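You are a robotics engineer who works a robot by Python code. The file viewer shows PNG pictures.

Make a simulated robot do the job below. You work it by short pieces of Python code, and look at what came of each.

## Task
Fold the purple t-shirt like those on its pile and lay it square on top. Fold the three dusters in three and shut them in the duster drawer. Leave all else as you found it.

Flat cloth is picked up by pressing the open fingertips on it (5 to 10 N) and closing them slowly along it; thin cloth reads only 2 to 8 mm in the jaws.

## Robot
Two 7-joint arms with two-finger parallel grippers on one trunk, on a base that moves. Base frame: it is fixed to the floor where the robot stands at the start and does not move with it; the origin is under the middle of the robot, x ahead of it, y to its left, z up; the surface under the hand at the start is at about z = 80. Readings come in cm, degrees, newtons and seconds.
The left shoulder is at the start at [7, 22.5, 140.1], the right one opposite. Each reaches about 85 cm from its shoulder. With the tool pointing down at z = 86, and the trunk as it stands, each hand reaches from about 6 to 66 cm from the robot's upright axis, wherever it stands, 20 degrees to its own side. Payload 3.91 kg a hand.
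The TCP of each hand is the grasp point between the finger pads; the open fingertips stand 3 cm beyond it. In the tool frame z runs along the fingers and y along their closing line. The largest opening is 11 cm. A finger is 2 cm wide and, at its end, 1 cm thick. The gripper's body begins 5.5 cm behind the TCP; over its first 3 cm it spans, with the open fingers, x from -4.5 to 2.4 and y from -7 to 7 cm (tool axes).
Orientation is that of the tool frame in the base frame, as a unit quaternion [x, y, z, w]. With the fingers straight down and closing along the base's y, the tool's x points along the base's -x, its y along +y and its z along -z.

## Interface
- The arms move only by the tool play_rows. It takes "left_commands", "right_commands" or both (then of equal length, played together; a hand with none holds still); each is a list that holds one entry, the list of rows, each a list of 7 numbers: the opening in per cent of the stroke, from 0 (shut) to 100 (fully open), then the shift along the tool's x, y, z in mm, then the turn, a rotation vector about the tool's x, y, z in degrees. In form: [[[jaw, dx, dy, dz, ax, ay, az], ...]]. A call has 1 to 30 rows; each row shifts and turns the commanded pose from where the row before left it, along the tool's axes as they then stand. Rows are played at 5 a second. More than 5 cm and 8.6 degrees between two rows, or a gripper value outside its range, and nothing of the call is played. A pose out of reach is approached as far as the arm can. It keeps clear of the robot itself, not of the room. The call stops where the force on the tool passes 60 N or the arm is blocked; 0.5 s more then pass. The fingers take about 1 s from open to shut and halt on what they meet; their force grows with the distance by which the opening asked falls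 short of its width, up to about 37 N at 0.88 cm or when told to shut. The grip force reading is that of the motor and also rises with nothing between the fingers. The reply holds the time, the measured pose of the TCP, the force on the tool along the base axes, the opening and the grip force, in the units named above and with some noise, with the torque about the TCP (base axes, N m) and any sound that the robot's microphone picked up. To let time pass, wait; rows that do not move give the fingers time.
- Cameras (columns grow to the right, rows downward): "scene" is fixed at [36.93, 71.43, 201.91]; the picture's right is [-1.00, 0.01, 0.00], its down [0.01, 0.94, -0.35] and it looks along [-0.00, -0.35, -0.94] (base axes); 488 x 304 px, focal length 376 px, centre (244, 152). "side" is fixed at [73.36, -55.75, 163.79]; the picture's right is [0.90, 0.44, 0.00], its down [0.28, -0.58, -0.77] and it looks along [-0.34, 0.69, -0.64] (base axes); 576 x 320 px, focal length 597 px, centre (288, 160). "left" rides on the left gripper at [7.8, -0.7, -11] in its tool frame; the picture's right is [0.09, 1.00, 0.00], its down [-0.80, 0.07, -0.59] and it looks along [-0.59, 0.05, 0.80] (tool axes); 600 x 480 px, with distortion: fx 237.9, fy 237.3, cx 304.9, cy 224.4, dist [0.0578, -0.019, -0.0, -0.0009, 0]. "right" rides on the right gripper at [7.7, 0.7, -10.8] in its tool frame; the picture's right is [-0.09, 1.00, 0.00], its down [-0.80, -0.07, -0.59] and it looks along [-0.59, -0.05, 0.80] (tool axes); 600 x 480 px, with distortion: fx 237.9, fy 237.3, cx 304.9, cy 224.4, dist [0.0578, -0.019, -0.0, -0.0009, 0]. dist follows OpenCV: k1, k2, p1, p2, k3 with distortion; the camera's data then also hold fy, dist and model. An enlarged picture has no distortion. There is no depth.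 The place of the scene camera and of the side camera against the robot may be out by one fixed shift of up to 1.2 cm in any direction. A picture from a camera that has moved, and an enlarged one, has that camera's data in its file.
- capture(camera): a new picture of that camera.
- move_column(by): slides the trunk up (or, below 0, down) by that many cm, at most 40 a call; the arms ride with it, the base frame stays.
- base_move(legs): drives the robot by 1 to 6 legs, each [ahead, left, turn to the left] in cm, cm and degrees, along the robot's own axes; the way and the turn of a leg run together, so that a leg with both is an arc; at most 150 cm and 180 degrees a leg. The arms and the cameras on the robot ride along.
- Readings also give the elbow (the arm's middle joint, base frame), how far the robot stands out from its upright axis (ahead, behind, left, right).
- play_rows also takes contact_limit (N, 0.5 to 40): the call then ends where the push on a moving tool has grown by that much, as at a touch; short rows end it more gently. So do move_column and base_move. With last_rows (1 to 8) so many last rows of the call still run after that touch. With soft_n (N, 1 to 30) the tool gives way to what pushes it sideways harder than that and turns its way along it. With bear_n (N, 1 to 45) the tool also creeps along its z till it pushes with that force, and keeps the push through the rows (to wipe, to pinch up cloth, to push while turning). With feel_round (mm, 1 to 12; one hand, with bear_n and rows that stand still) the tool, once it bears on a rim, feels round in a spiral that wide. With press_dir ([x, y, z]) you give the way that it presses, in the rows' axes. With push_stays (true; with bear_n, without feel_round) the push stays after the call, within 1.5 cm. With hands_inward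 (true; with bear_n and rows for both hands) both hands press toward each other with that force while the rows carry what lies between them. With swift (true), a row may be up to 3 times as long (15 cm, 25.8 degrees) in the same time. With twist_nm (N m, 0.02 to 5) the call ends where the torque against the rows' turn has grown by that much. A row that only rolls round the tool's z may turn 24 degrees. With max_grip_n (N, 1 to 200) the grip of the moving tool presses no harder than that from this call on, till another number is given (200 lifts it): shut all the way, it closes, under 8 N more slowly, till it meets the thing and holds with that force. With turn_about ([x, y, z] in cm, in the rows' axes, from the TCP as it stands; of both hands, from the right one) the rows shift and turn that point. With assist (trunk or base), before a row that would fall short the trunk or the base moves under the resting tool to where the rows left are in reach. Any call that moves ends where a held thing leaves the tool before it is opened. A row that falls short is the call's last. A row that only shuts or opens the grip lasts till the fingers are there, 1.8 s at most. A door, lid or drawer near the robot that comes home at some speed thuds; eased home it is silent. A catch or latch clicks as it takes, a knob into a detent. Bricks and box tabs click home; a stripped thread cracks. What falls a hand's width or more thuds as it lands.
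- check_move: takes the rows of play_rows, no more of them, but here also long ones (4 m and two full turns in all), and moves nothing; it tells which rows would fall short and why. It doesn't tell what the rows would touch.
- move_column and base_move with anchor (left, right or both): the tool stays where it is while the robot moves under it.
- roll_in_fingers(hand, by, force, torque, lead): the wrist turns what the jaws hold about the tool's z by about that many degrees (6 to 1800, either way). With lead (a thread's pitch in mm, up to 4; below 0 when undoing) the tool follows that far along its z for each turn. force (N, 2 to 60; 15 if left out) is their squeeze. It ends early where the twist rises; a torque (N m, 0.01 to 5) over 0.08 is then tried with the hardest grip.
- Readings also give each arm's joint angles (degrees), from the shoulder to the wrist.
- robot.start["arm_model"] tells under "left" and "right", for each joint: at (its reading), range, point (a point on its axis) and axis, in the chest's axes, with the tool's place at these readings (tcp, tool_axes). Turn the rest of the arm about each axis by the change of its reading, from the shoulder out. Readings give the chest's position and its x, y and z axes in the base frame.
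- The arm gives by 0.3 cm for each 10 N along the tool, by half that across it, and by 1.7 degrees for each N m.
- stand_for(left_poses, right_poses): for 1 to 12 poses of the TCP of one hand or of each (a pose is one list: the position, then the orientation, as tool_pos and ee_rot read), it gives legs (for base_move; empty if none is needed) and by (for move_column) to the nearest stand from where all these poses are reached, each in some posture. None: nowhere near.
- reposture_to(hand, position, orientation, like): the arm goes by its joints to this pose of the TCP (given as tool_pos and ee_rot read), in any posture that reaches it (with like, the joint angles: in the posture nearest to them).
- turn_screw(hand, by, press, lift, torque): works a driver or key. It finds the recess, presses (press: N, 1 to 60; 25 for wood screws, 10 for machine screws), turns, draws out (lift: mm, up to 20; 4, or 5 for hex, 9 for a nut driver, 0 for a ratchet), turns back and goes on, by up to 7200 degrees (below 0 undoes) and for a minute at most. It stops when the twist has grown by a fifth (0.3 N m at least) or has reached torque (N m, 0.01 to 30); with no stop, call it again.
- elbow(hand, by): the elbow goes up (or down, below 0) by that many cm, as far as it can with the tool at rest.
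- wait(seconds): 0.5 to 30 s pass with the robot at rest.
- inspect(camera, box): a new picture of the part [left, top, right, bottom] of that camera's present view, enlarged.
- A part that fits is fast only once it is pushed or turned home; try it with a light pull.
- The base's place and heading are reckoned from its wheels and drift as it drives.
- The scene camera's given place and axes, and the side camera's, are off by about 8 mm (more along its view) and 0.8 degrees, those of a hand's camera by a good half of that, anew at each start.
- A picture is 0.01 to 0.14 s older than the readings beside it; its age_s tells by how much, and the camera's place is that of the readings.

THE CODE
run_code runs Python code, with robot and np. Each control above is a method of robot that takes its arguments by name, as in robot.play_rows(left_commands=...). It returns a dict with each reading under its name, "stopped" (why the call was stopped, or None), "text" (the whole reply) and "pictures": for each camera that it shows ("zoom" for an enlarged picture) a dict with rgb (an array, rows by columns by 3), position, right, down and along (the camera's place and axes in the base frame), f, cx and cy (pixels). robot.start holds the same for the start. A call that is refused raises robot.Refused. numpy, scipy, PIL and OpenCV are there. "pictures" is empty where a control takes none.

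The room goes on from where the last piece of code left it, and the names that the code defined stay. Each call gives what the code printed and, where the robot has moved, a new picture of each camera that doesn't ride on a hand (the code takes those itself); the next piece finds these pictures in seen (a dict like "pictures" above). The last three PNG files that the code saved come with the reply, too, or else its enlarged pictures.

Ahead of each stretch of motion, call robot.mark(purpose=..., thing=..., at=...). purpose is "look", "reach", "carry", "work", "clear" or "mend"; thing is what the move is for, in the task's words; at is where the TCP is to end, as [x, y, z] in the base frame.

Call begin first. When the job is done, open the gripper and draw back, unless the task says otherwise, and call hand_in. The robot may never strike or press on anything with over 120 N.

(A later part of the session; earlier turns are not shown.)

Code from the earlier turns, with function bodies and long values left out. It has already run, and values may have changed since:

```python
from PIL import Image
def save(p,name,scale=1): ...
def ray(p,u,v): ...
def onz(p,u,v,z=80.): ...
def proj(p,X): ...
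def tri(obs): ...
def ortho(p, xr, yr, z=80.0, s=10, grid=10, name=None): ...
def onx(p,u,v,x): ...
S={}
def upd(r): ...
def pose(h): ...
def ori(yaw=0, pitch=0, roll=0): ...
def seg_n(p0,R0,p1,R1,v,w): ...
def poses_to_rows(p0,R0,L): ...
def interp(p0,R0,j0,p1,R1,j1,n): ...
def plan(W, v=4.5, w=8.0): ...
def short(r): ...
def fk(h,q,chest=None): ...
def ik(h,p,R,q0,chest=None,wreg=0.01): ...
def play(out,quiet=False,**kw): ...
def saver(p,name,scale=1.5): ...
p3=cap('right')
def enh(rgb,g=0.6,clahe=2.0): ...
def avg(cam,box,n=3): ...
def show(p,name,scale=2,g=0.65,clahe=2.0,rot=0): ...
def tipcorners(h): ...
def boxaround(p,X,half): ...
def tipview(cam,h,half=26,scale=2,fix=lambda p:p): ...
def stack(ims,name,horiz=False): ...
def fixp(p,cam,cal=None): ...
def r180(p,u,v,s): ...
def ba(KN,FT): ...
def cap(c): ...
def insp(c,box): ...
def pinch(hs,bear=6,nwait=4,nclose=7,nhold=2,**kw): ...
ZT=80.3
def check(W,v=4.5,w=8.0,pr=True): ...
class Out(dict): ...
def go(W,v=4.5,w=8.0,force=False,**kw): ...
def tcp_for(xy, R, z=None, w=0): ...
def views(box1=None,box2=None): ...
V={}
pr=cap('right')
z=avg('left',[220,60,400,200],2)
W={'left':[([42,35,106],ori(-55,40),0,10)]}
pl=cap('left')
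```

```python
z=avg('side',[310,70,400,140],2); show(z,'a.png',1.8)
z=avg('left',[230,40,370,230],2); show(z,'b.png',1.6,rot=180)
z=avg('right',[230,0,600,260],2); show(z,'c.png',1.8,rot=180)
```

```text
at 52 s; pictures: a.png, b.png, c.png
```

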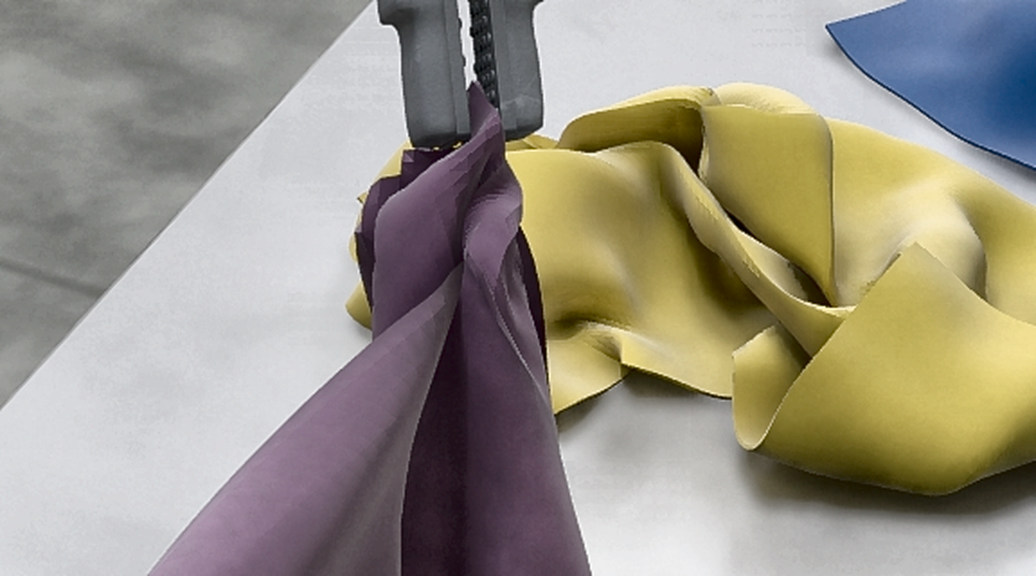

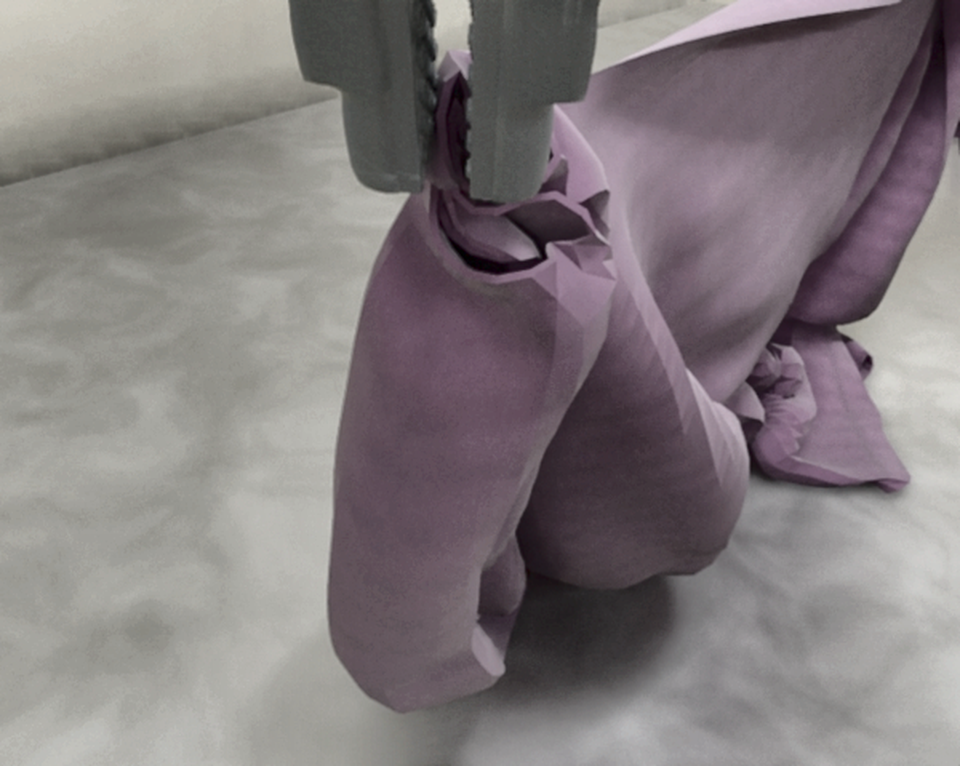

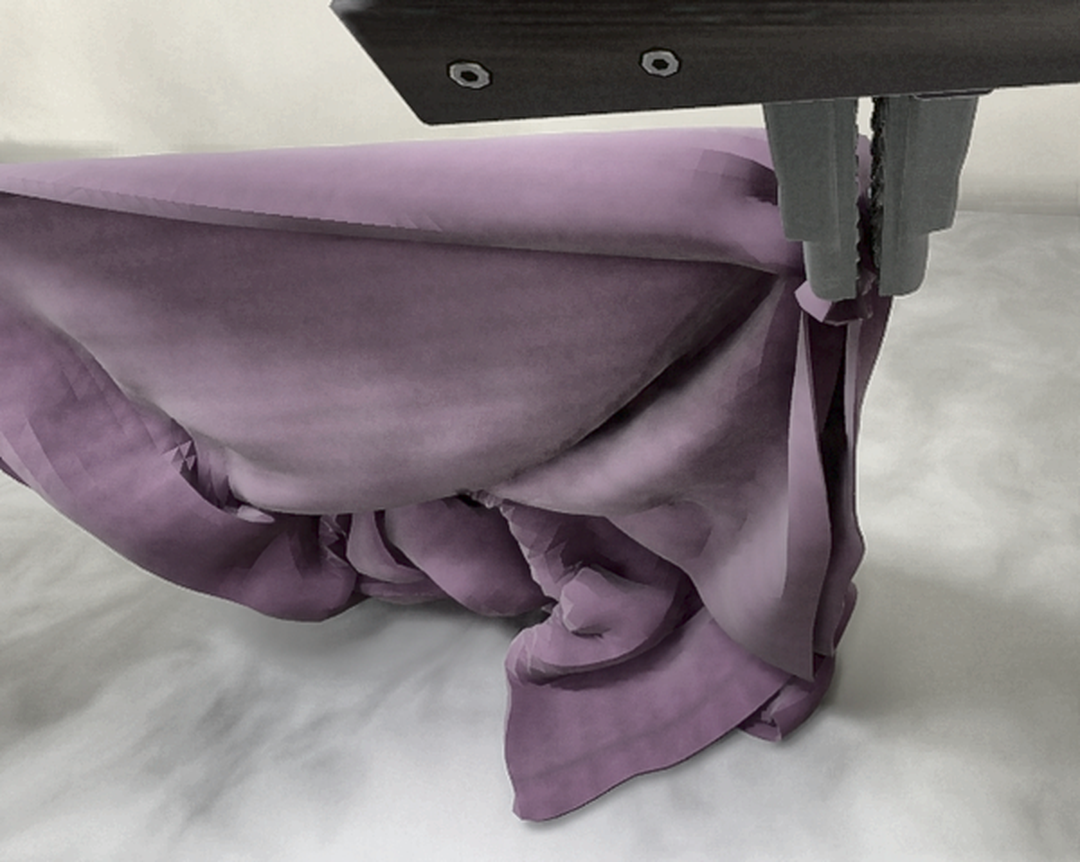

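```python
W={'left':[([42,33.5,112],ori(-52,42),0,2),([42,18,135],ori(-45,65),0),([40,7,158],ori(-40,85),0)],
   'right':[([41,-11,111],ori(15,38),0,2),([41,-26,135],ori(20,62),0),([40,-37,158],ori(25,85),0)]}
check(W)
def tips(o):
    return {h:np.array([p+R.apply([0,0,2.5]) for p,R,j in o[h]]) for h in o}
t=tips(plan(W)); print(np.linalg.norm(t['left']-t['right'],axis=1).round(1))
pl_,Rl=pose('left');pr_,Rr=pose('right'); print(np.linalg.norm(pl_+Rl.apply([0,0,2.5])-pr_-Rr.apply([0,0,2.5])))
```

```text
CHECK: left hand would fall short: row 10, 11, 12 (row 10: joint 1, 4 at its end (1 is at the shoulder); short by 4.2 cm and 4.0 degrees; another posture of the arm reaches the last pose; with assist the robot looks for a place from which the rows are in reach)
right hand would fall short: row 4, 5, 6, 7, 8, 9, 10, 11, 12 (row 4: joint 4, 5 at its end (1 is at the shoulder); short by 0.9 cm and 1.0 degrees; another posture of the arm reaches the last pose; with assist the robot looks for a place from which the rows are in reach)
[43.5 42.8 42.6 42.4 42.3 42.1 41.9 41.8 41.6 41.6 41.5 41.5 41.4 41.4
 41.3]
44.1181922838443
at 52 s; pictures: scene, side
```

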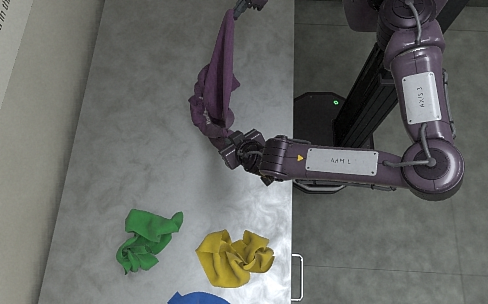

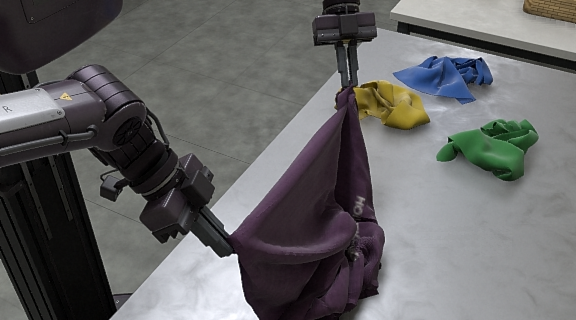

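```python
def cand(x,yl,yr,p1,p2,x2=None,z2=158):
    x2=x if x2 is None else x2
    return {'left':[([44,33.5,111],ori(-52,45),0,2),([x,20,132],ori(yl,p1),0),([x2,8,z2],ori(yl,p2),0)],
   'right':[([44,-11,110],ori(15,42),0,2),([x,-24,132],ori(yr,p1),0),([x2,-36,z2],ori(yr,p2),0)]}
for a in [(56,-35,15,75,95),(56,-35,15,75,95,50),(60,-25,10,80,100,54),(54,-35,15,80,110,46)]:
    print(a); check(cand(*a))
```

```text
(56, -35, 15, 75, 95)
CHECK: every row is in reach
(56, -35, 15, 75, 95, 50)
CHECK: every row is in reach
(60, -25, 10, 80, 100, 54)
CHECK: every row is in reach
(54, -35, 15, 80, 110, 46)
CHECK: every row is in reach
at 52 s; pictures: scene, side
```

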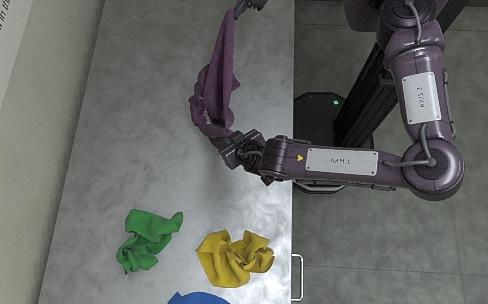

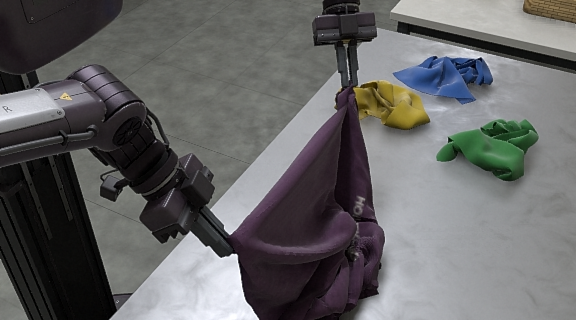

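```python
W=cand(56,-35,15,75,95,50)
robot.mark(purpose='work',thing='purple t-shirt (hang it out by its side seam)',at=[50,8,158])
r=go(W,max_grip_n=200)
pl=cap('left'); pr=cap('right'); show(pl,'a.png',1.4,rot=180); show(pr,'b.png',1.4,rot=180)
```

```text
t=56.1 stopped=None
  l p=[50.04, 7.73, 157.82] z^=[0.82, -0.57, 0.08] F=[2.3, -0.6, -1.7] w=0.37 gf=37.5 J=[115.8, 66.1, -77.3, 129.6, -31.3, -22.4, 121.0]
  r p=[49.93, -36.43, 157.81] z^=[0.96, 0.26, 0.1] F=[1.4, 0.4, -1.4] w=0.35 gf=36.5 J=[118.9, 102.1, -78.9, 123.8, -31.9, -2.2, 105.7]
  TEXT: left joints allow a turn about the tool's z of: [300.0, -50.0] | right joints allow a turn about the tool's z of: [60.0, -280.0]
at 56 s; pictures: scene, side, a.png, b.png
```

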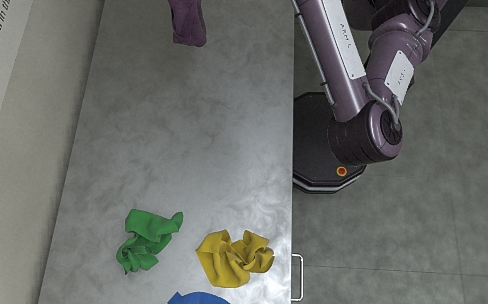

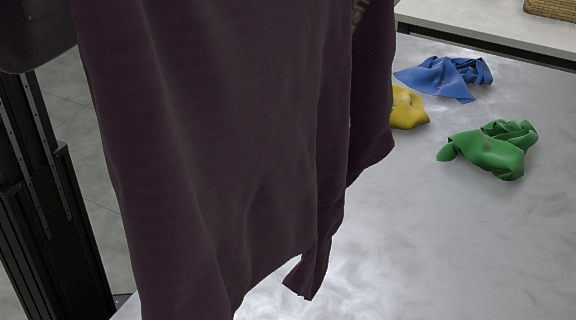

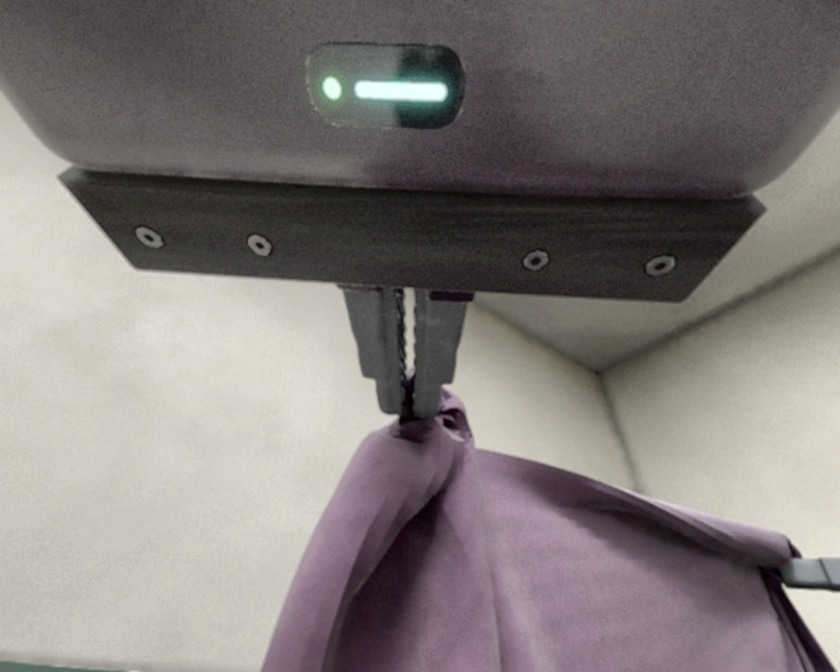

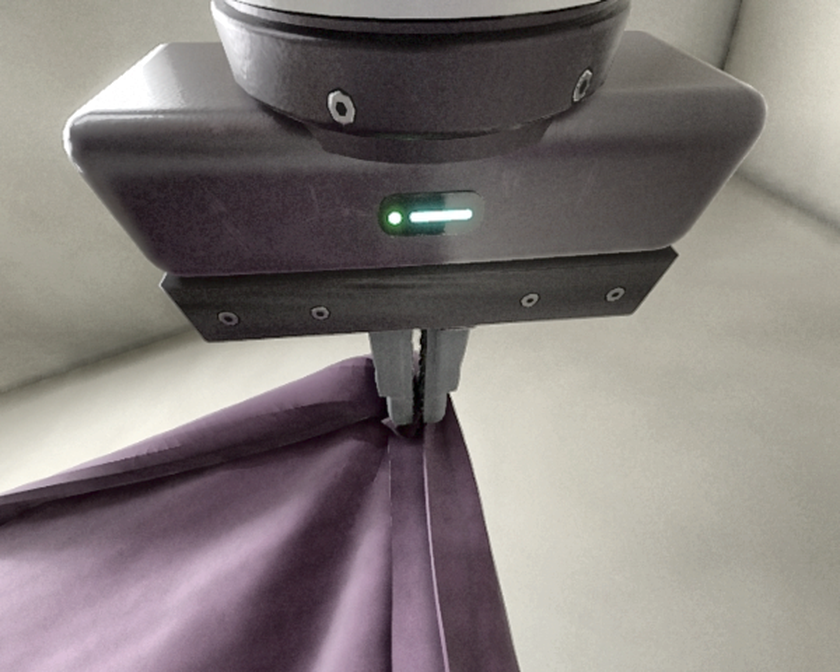

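```python
sc=cap('scene'); sd=cap('side')
zs=avg('scene',[150,0,250,62],2); show(zs,'a.png',2)
zb=avg('scene',[280,20,440,200],2); show(zb,'b.png',2)
show(sd,'c.png',2)
for uv in [(310,300),(283,283),(395,145),(315,247)]:
    print(uv,onx(sd,*uv,52).round(1))
for n,uv,z in [('base back',(375,150),18),('base left',(335,190),18),('base right',(320,92),18),('col foot',(337,130),20),('col foot',(365,140),20)]: print(n,onz(sc,*uv,z).round(1))
```

```text
(310, 300) [52.  -3.9 89.3]
(283, 283) [ 52.  -13.1 103.7]
(395, 145) [52.  37.2 90.4]
(315, 247) [ 52.   -2.8 100.2]
base back [-27.7   4.8  18. ]
base left [-5.5 26.1 18. ]
base right [ -1.3 -28.9  18. ]
col foot [-8.4 -5.5 20. ]
col foot [-22.4   0.1  20. ]
at 59 s; pictures: a.png, b.png, c.png
```

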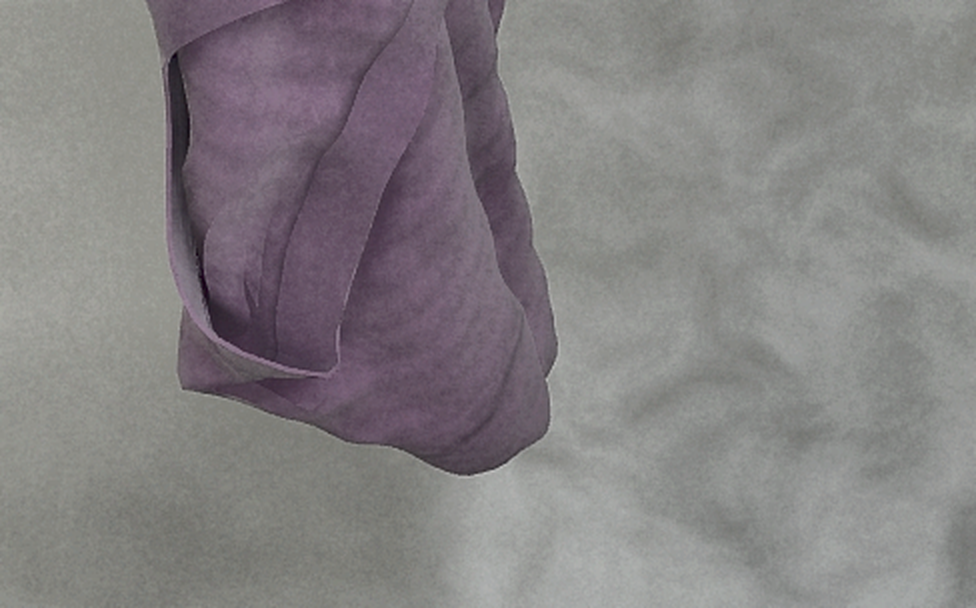

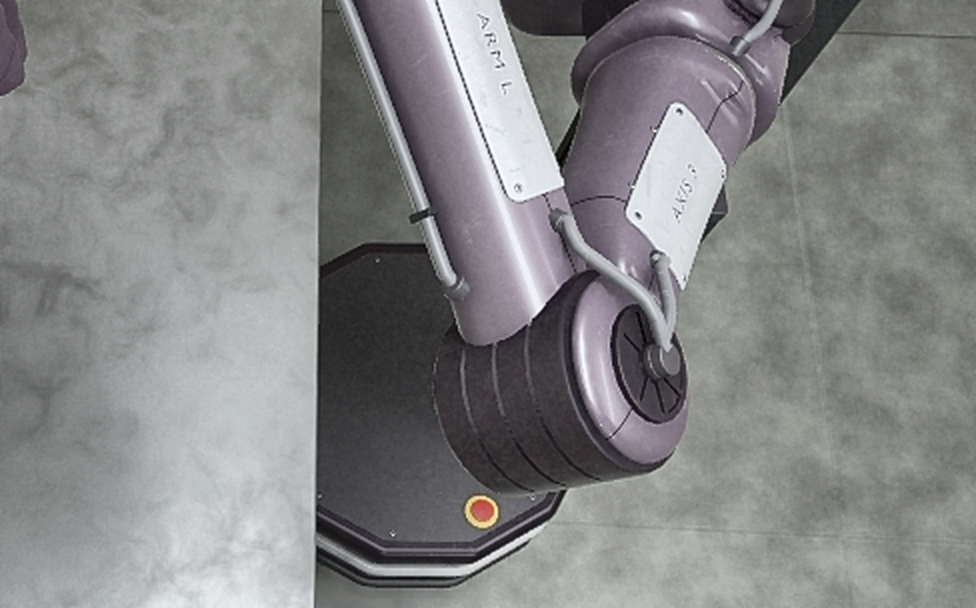

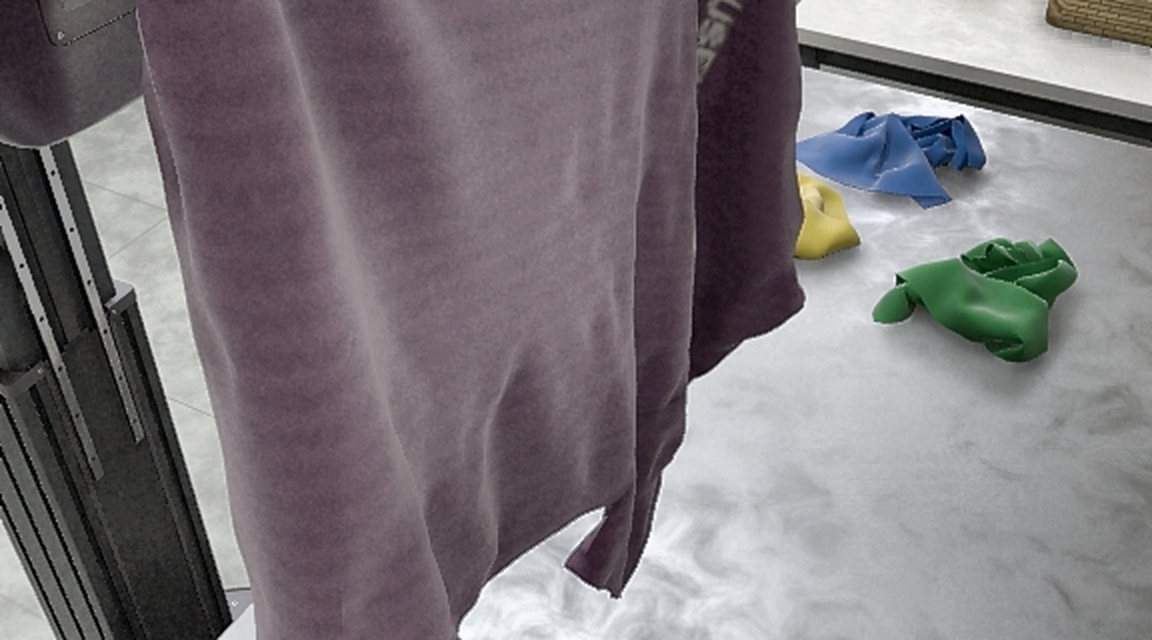

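```python
def bmove(legs,**kw):
    r=upd(robot.base_move(legs=legs,**kw)); print(short(r)); print('  base',r['robot x, y, heading'],'chest',r['chest position'])
    ex=[l for l in r['text'].split('\n') if not any(l.startswith(s) for s in('time_s','left_','right_','trunk','robot x','stands','chest'))]
    if ex: print('  TEXT:',' | '.join(ex))
    return r
def Wdown(dx):
    return {'left':[([56+dx,9,132],ori(-35,75),0),([48+dx,9.5,102],ori(-30,45),0)],
   'right':[([56+dx,-36.5,132],ori(15,75),0),([46+dx,-36.5,102],ori(15,45),0)]}
print(check(Wdown(0)))
t=tips(plan(Wdown(0))); print(np.linalg.norm(t['left']-t['right'],axis=1).round(1))
```

```text
CHECK: every row is in reach
True
[42.3 42.5 42.8 43.  43.2 43.5 43.6 43.7 43.9 44.  44.2 44.3 44.5 44.7]
at 59 s; pictures: scene, side
```

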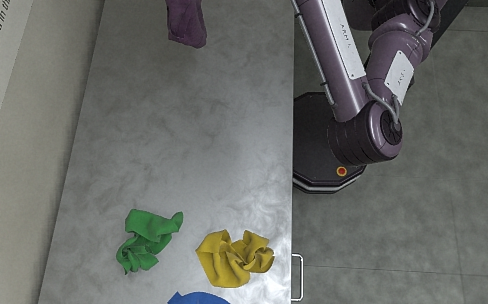

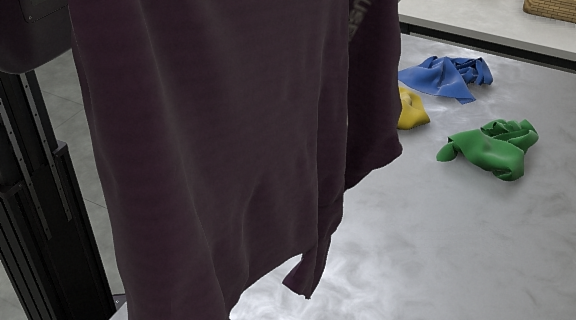

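```python
robot.mark(purpose='work',thing='purple t-shirt (hang it before the table edge)',at=[6,9.5,102])
r=bmove([[-42,0,0]])
dx=S['robot x, y, heading'][0]
W={'left':[([55+dx,9,132],ori(-35,75),0),([50+dx,9.5,102],ori(-30,45),0)],
   'right':[([55+dx,-36.5,132],ori(15,75),0),([48+dx,-36.5,102],ori(15,45),0)]}
r=go(W)
pl=cap('left'); pr=cap('right'); show(pl,'a.png',1.4,rot=180); show(pr,'b.png',1.4,rot=180)
```

```text
t=62.5 stopped=None
  l p=[6.81, 8.7, 157.93] z^=[0.82, -0.56, 0.08] F=[2.3, -0.3, -2.8] w=0.37 gf=37.0 J=[115.8, 66.1, -77.2, 129.6, -31.4, -22.4, 121.1]
  r p=[7.12, -35.5, 157.93] z^=[0.96, 0.27, 0.1] F=[1.7, 2.1, -0.5] w=0.35 gf=36.9 J=[119.0, 102.2, -78.8, 123.9, -32.1, -2.1, 105.8]
  base [-42.79, 0.62, 0.7] chest [-42.69, 0.32, 140.14]
t=65.6 stopped=None
  l p=[7.44, 9.39, 101.81] z^=[0.61, -0.36, -0.71] F=[1.5, -1.2, 1.4] w=0.37 gf=37.2 J=[73.5, 50.0, -112.1, 111.8, -10.4, -34.3, 92.0]
  r p=[5.41, -36.65, 101.85] z^=[0.68, 0.19, -0.71] F=[0.2, 3.4, 0.9] w=0.35 gf=37.5 J=[81.2, 88.3, -122.6, 110.6, -4.4, -11.5, 82.2]
  TEXT: left joints allow a turn about the tool's z of: [280.0, -170.0] | right joints allow a turn about the tool's z of: [90.0, -250.0]
at 66 s; pictures: scene, side, a.png, b.png
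```

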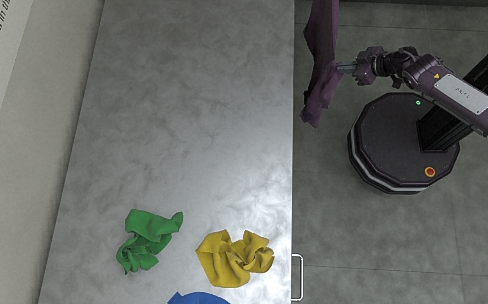

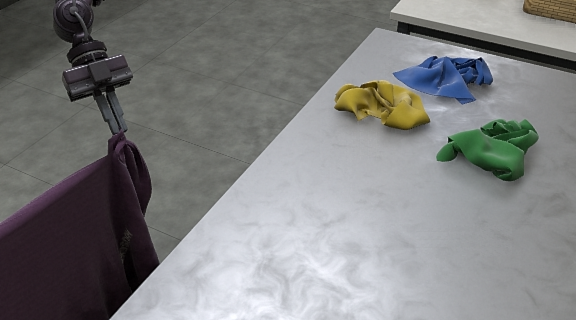

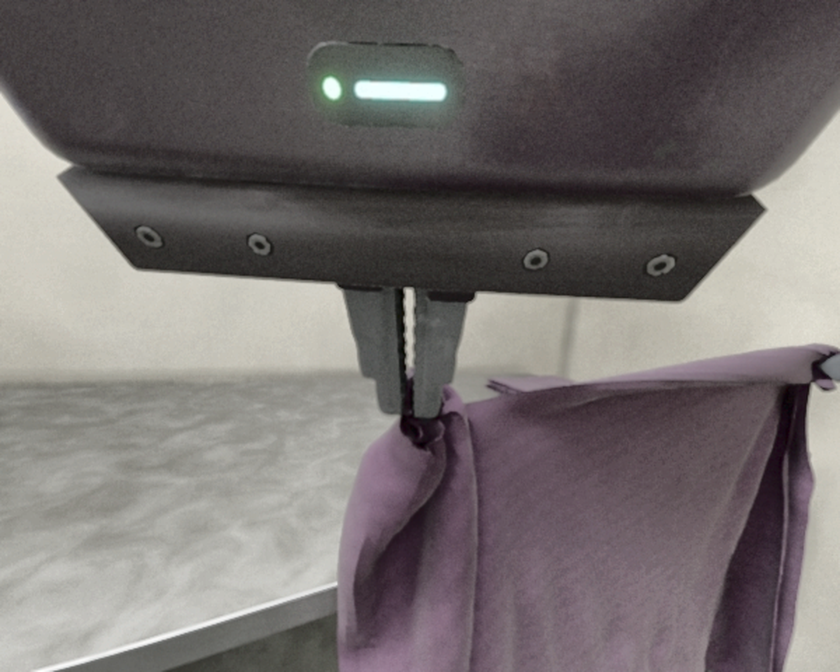

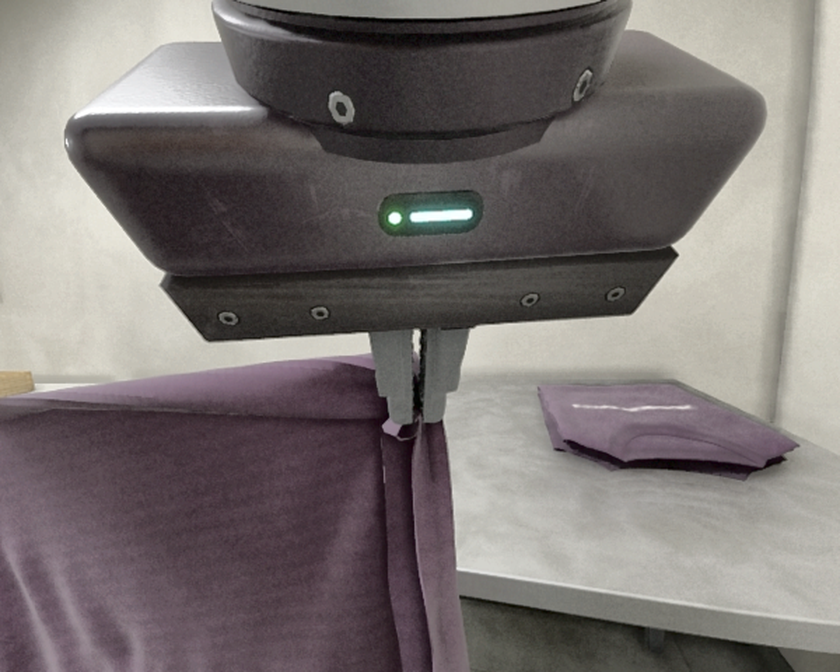

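```python
zs=avg('scene',[270,0,400,135],2); show(zs,'a.png',2)
zp=avg('right',[10,110,240,230],2); show(zp,'b.png',1.8,rot=180)
zu=avg('right',[0,0,300,100],2); show(zu,'c.png',1.5,rot=180,g=0.5)
```

```text
at 68 s; pictures: a.png, b.png, c.png
```

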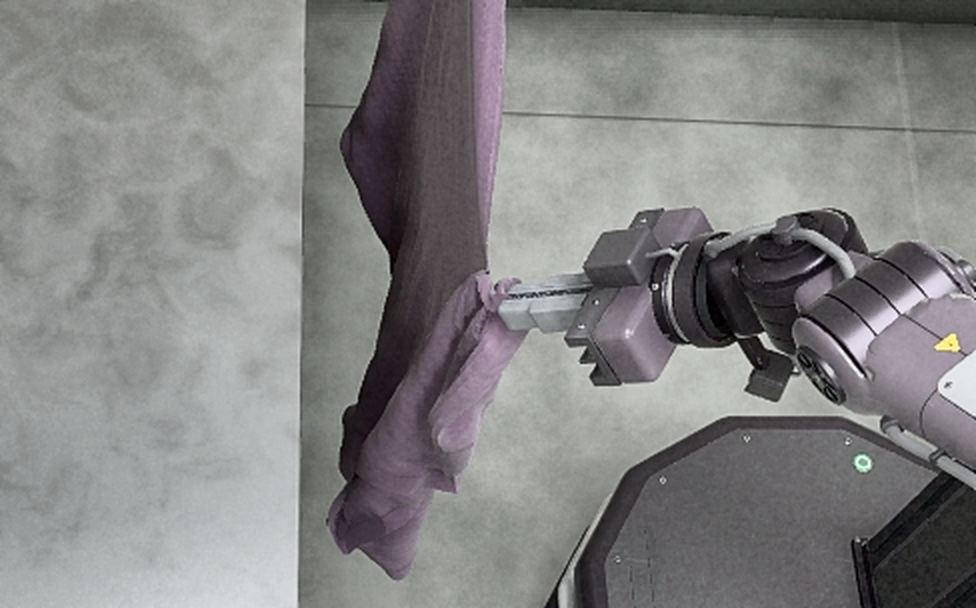

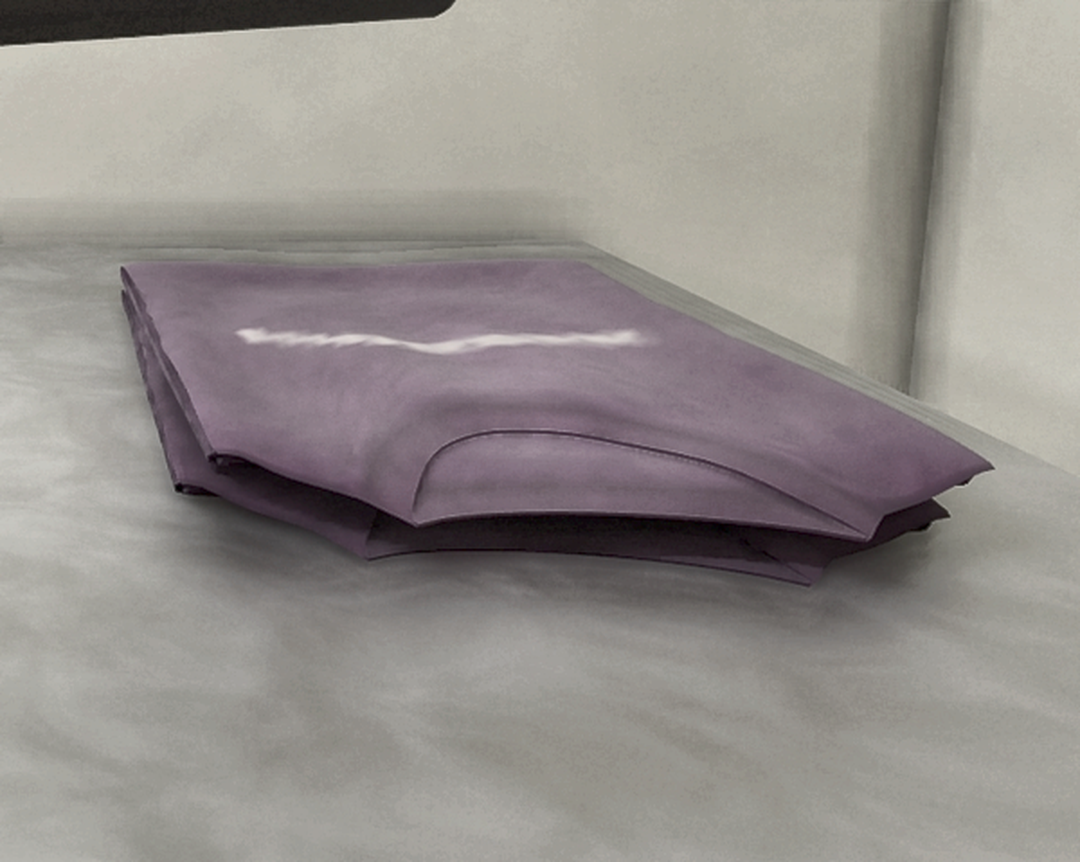

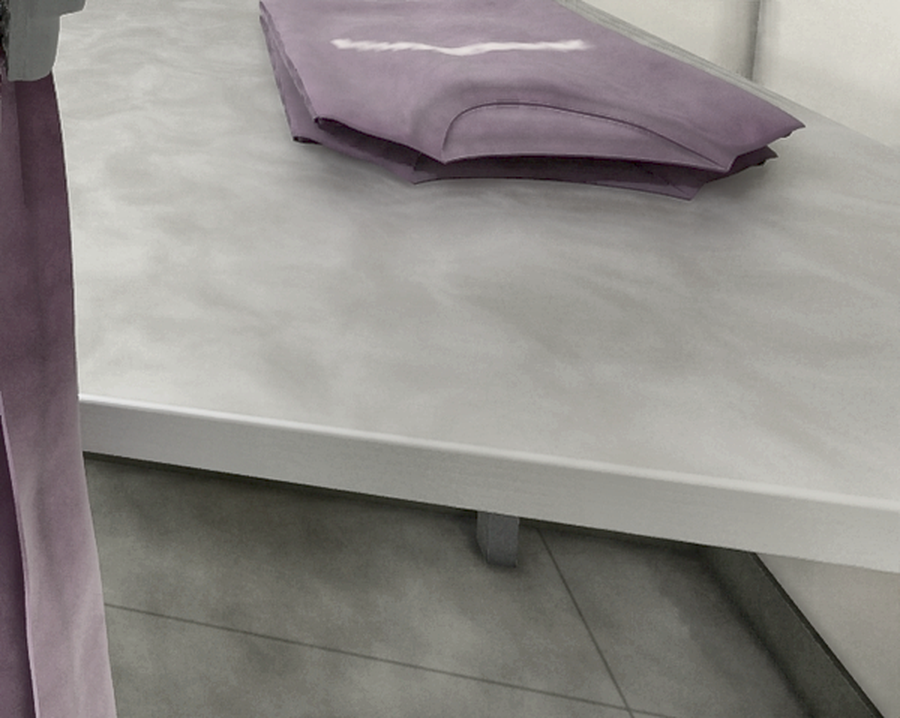

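```python
p3f=fixp(p3,'right')
for n,a,b in [('NL',(215,457),(772,80)),('NR',(993,467),(48,278)),('CR',(872,540),(158,108)),('FL',(122,267),(820,812)),('FR',(585,260),(372,880)),('neck',(515,432),(420,335))]:
    X,res=tri([(zp,*r180(zp,*a,1.8)),(p3f,150+b[0]/4,b[1]/4)]); print(n,X.round(1),np.round(res,2))
robot.mark(purpose='work',thing='purple t-shirt (draw it over the edge onto the table)',at=[61,9,102])
r=bmove([[54,-1,-0.7]])
zs=avg('scene',[100,0,330,190],2); show(zs,'a.png',2.2)
```

```text
NL [ 43.4 -51.   82.5] [0.92 0.92]
NR [ 43.  -77.6  83.2] [0.58 0.58]
CR [ 39.6 -71.8  81.7] [0.55 0.55]
FL [ 75.  -51.7  82.7] [0.97 0.97]
FR [ 72.9 -78.1  83.6] [0.56 0.56]
neck [ 47.9 -64.7  82.2] [1.35 1.35]
t=72.1 stopped=None
  l p=[61.51, 8.73, 101.99] z^=[0.61, -0.36, -0.7] F=[2.3, -2.2, 0.9] w=0.37 gf=37.0 J=[73.5, 50.1, -112.1, 111.9, -10.4, -34.3, 92.0]
  r p=[59.44, -37.31, 102.0] z^=[0.68, 0.18, -0.71] F=[-0.9, 2.4, -1.7] w=0.35 gf=36.9 J=[81.2, 88.3, -122.6, 110.6, -4.4, -11.6, 82.2]
  base [11.33, 0.03, 0.3] chest [11.71, -0.35, 140.13]
at 72 s; pictures: scene, side, a.png
```

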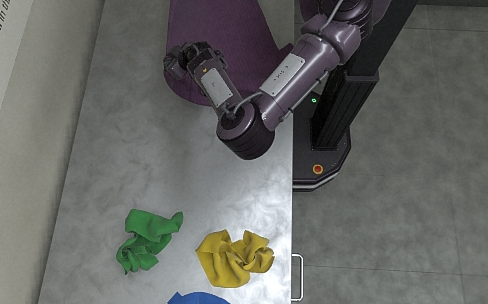

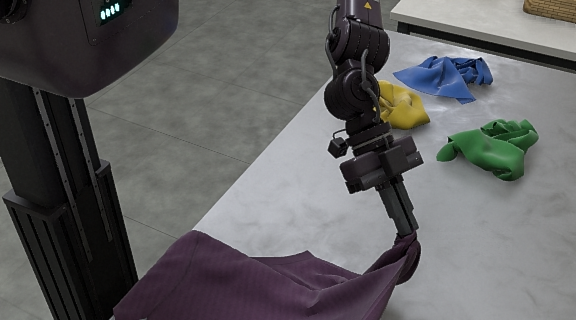

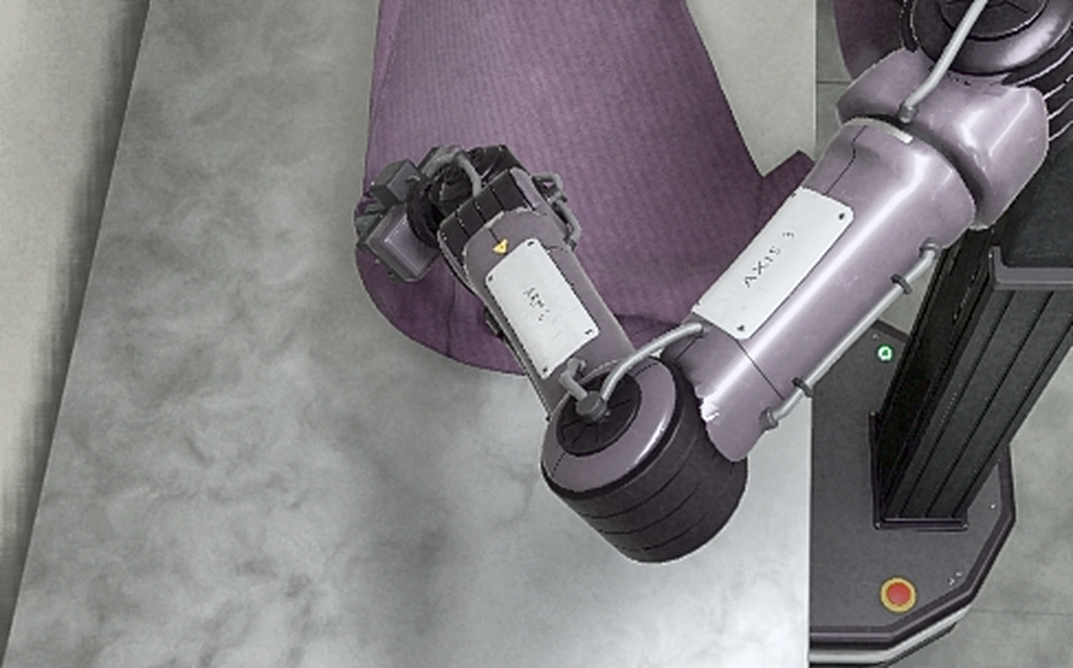

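```python
sc=cap('scene'); sd=cap('side'); pl=cap('left'); pr=cap('right')
I1,_=ortho(sc,(10,100),(-50,50),z=ZT,s=7); I2,_=ortho(sd,(10,100),(-50,50),z=ZT,s=7)
stack([I1,I2],'a.png',True)
show(pl,'b.png',1.3,rot=180); show(pr,'c.png',1.3,rot=180)
```

```text
at 73 s; pictures: a.png, b.png, c.png
```

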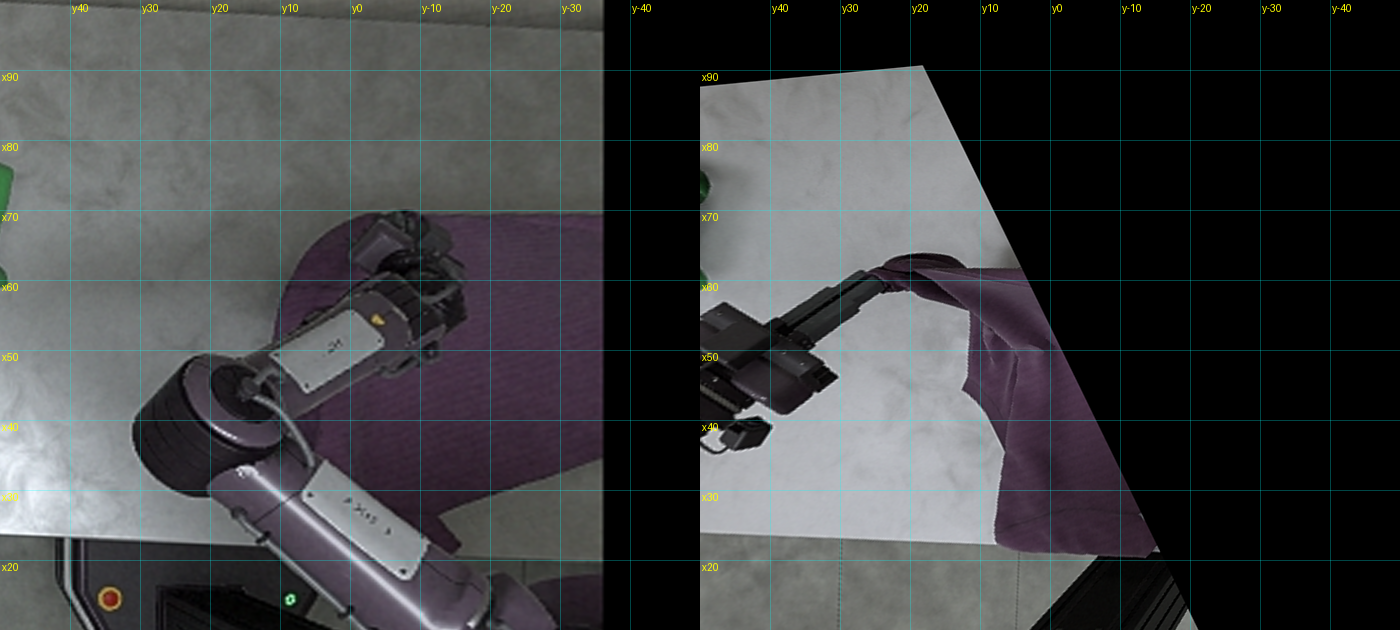

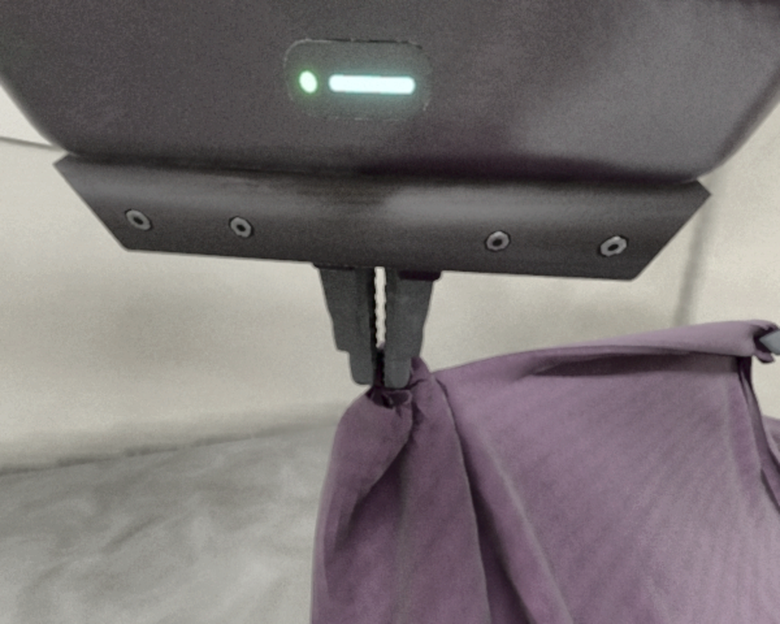

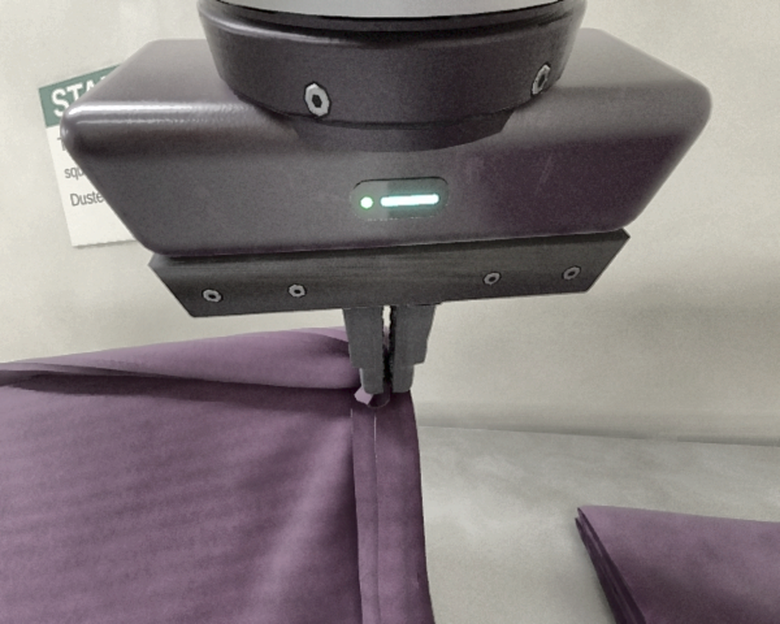

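```python
W={'left':[([69,10,93],ori(-25,42),0,4),([75,10.5,85],ori(-20,40),0,4)],
   'right':[([70,-35,93],ori(10,42),0,4),([78,-34,85],ori(5,40),0,4)]}
t=tips(plan(W)); print(np.linalg.norm(t['left']-t['right'],axis=1).round(1))
robot.mark(purpose='work',thing='purple t-shirt (lay it down)',at=[75,10.5,85])
r=go(W)
def both(xr=(10,100),yr=(-50,50),s=7,name='a.png',g=0.65):
    sc=cap('scene'); sd=cap('side'); V['sc']=sc;V['sd']=sd
    a=dict(sc);a['rgb']=enh(sc['rgb'],g,1.0); b=dict(sd);b['rgb']=enh(sd['rgb'],g,1.0)
    I1,_=ortho(a,xr,yr,z=ZT,s=s); I2,_=ortho(b,xr,yr,z=ZT,s=s); stack([I1,I2],name,True)
both()
pl=cap('left'); pr=cap('right'); show(pl,'b.png',1.2,rot=180); show(pr,'c.png',1.2,rot=180)
```

```text
[44.5 44.3 44.2 44.  44.  44.  43.9 43.9]
t=74.9 stopped=None
  l p=[75.16, 10.51, 84.9] z^=[0.6, -0.22, -0.76] F=[2.0, -0.5, 0.9] w=0.37 gf=36.8 J=[58.2, 19.7, -109.3, 53.0, -8.1, -15.3, 97.3]
  r p=[78.23, -33.87, 84.79] z^=[0.64, 0.06, -0.77] F=[0.0, 0.2, 0.4] w=0.33 gf=36.6 J=[59.5, 32.2, -115.9, 41.6, -3.6, -1.9, 108.5]
  TEXT: left joints allow a turn about the tool's z of: [300.0, -190.0] | right joints allow a turn about the tool's z of: [330.0, -300.0]
at 75 s; pictures: scene, side, a.png, b.png, c.png
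```

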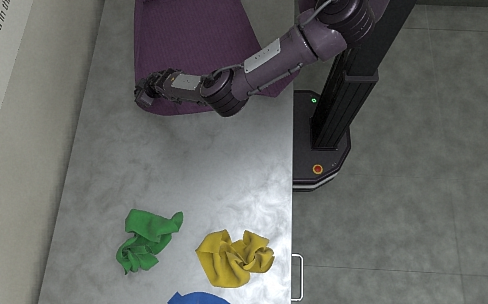

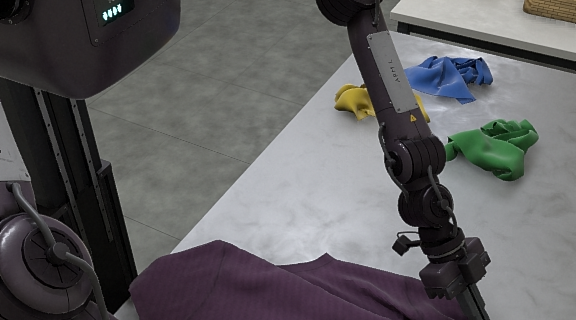

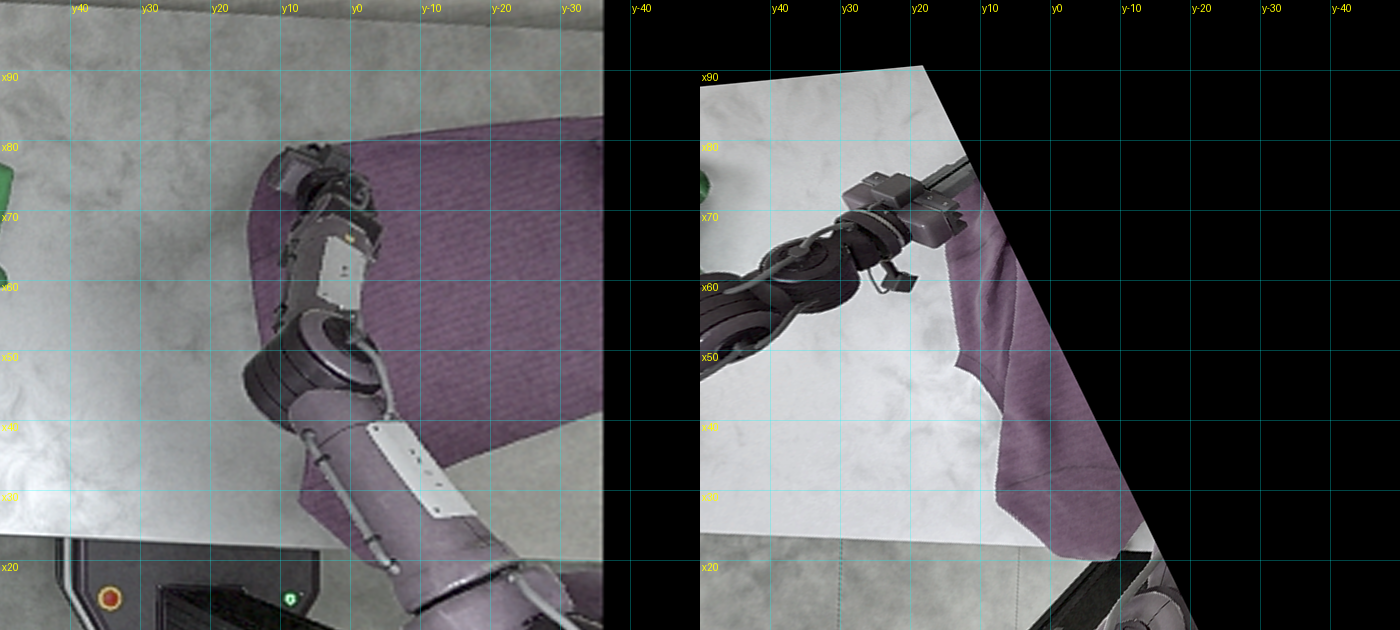

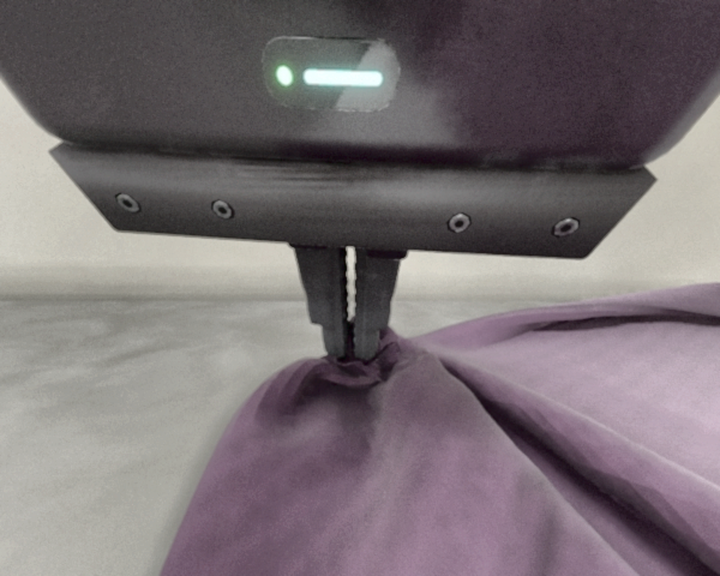

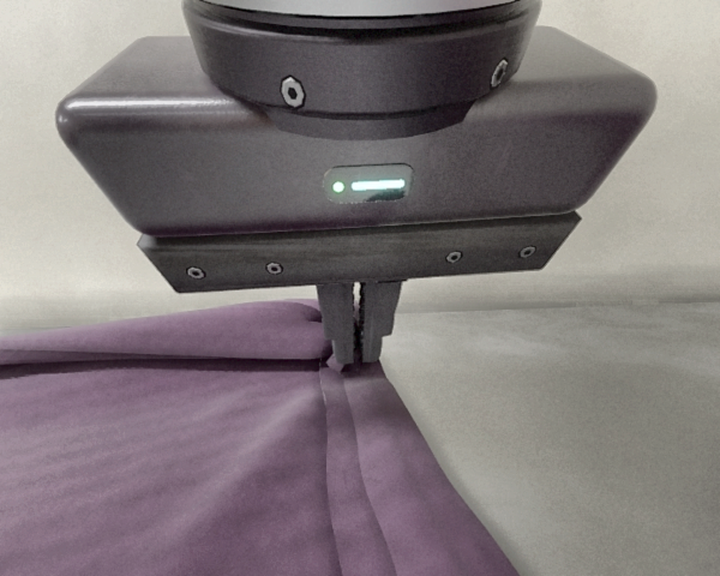

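```python
pL,RL=pose('left'); pR,RR=pose('right')
W={'left':[(pL,RL,45,2),(pL+[-1,0,5],RL,60,2),([56,22,112],ori(-15,12),100)],
   'right':[(pR,RR,45,2),(pR+[-1,0,5],RR,60,2),([52,-28,114],ori(5,14),100)]}
robot.mark(purpose='clear',thing='purple t-shirt',at=[56,22,112])
r=go(W)
def four(xr=(10,100),yr=(-55,45),s=7,name='a.png',g=0.65,cams=('scene','side','left','right')):
    Is=[]
    for c in cams:
        p=cap(c); V[c]=p; a=dict(p); a['rgb']=enh(p['rgb'],g,1.0); Is.append(ortho(a,xr,yr,z=ZT+.3,s=s)[0])
    w,h=Is[0].size; o=Image.new('RGB',(2*w,h*((len(Is)+1)//2)))
    for i,I in enumerate(Is): o.paste(I,((i%2)*w,(i//2)*h))
    o.save(name)
four()
```

```text
t=79.8 stopped=None
  l p=[55.93, 21.88, 112.12] z^=[0.2, -0.05, -0.98] F=[0.6, 0.0, 1.8] w=11.0 gf=0.0 J=[92.3, 59.2, -96.6, 119.2, -76.9, -10.0, 133.1]
  r p=[51.81, -27.98, 114.14] z^=[0.24, 0.02, -0.97] F=[-0.2, -2.3, 0.6] w=11.0 gf=0.1 J=[107.4, 75.9, -109.2, 130.8, -76.2, -9.2, 139.2]
  TEXT: left joints allow a turn about the tool's z of: [310.0, -40.0] | right joints allow a turn about the tool's z of: [30.0, -310.0]
at 80 s; pictures: scene, side, a.png
```

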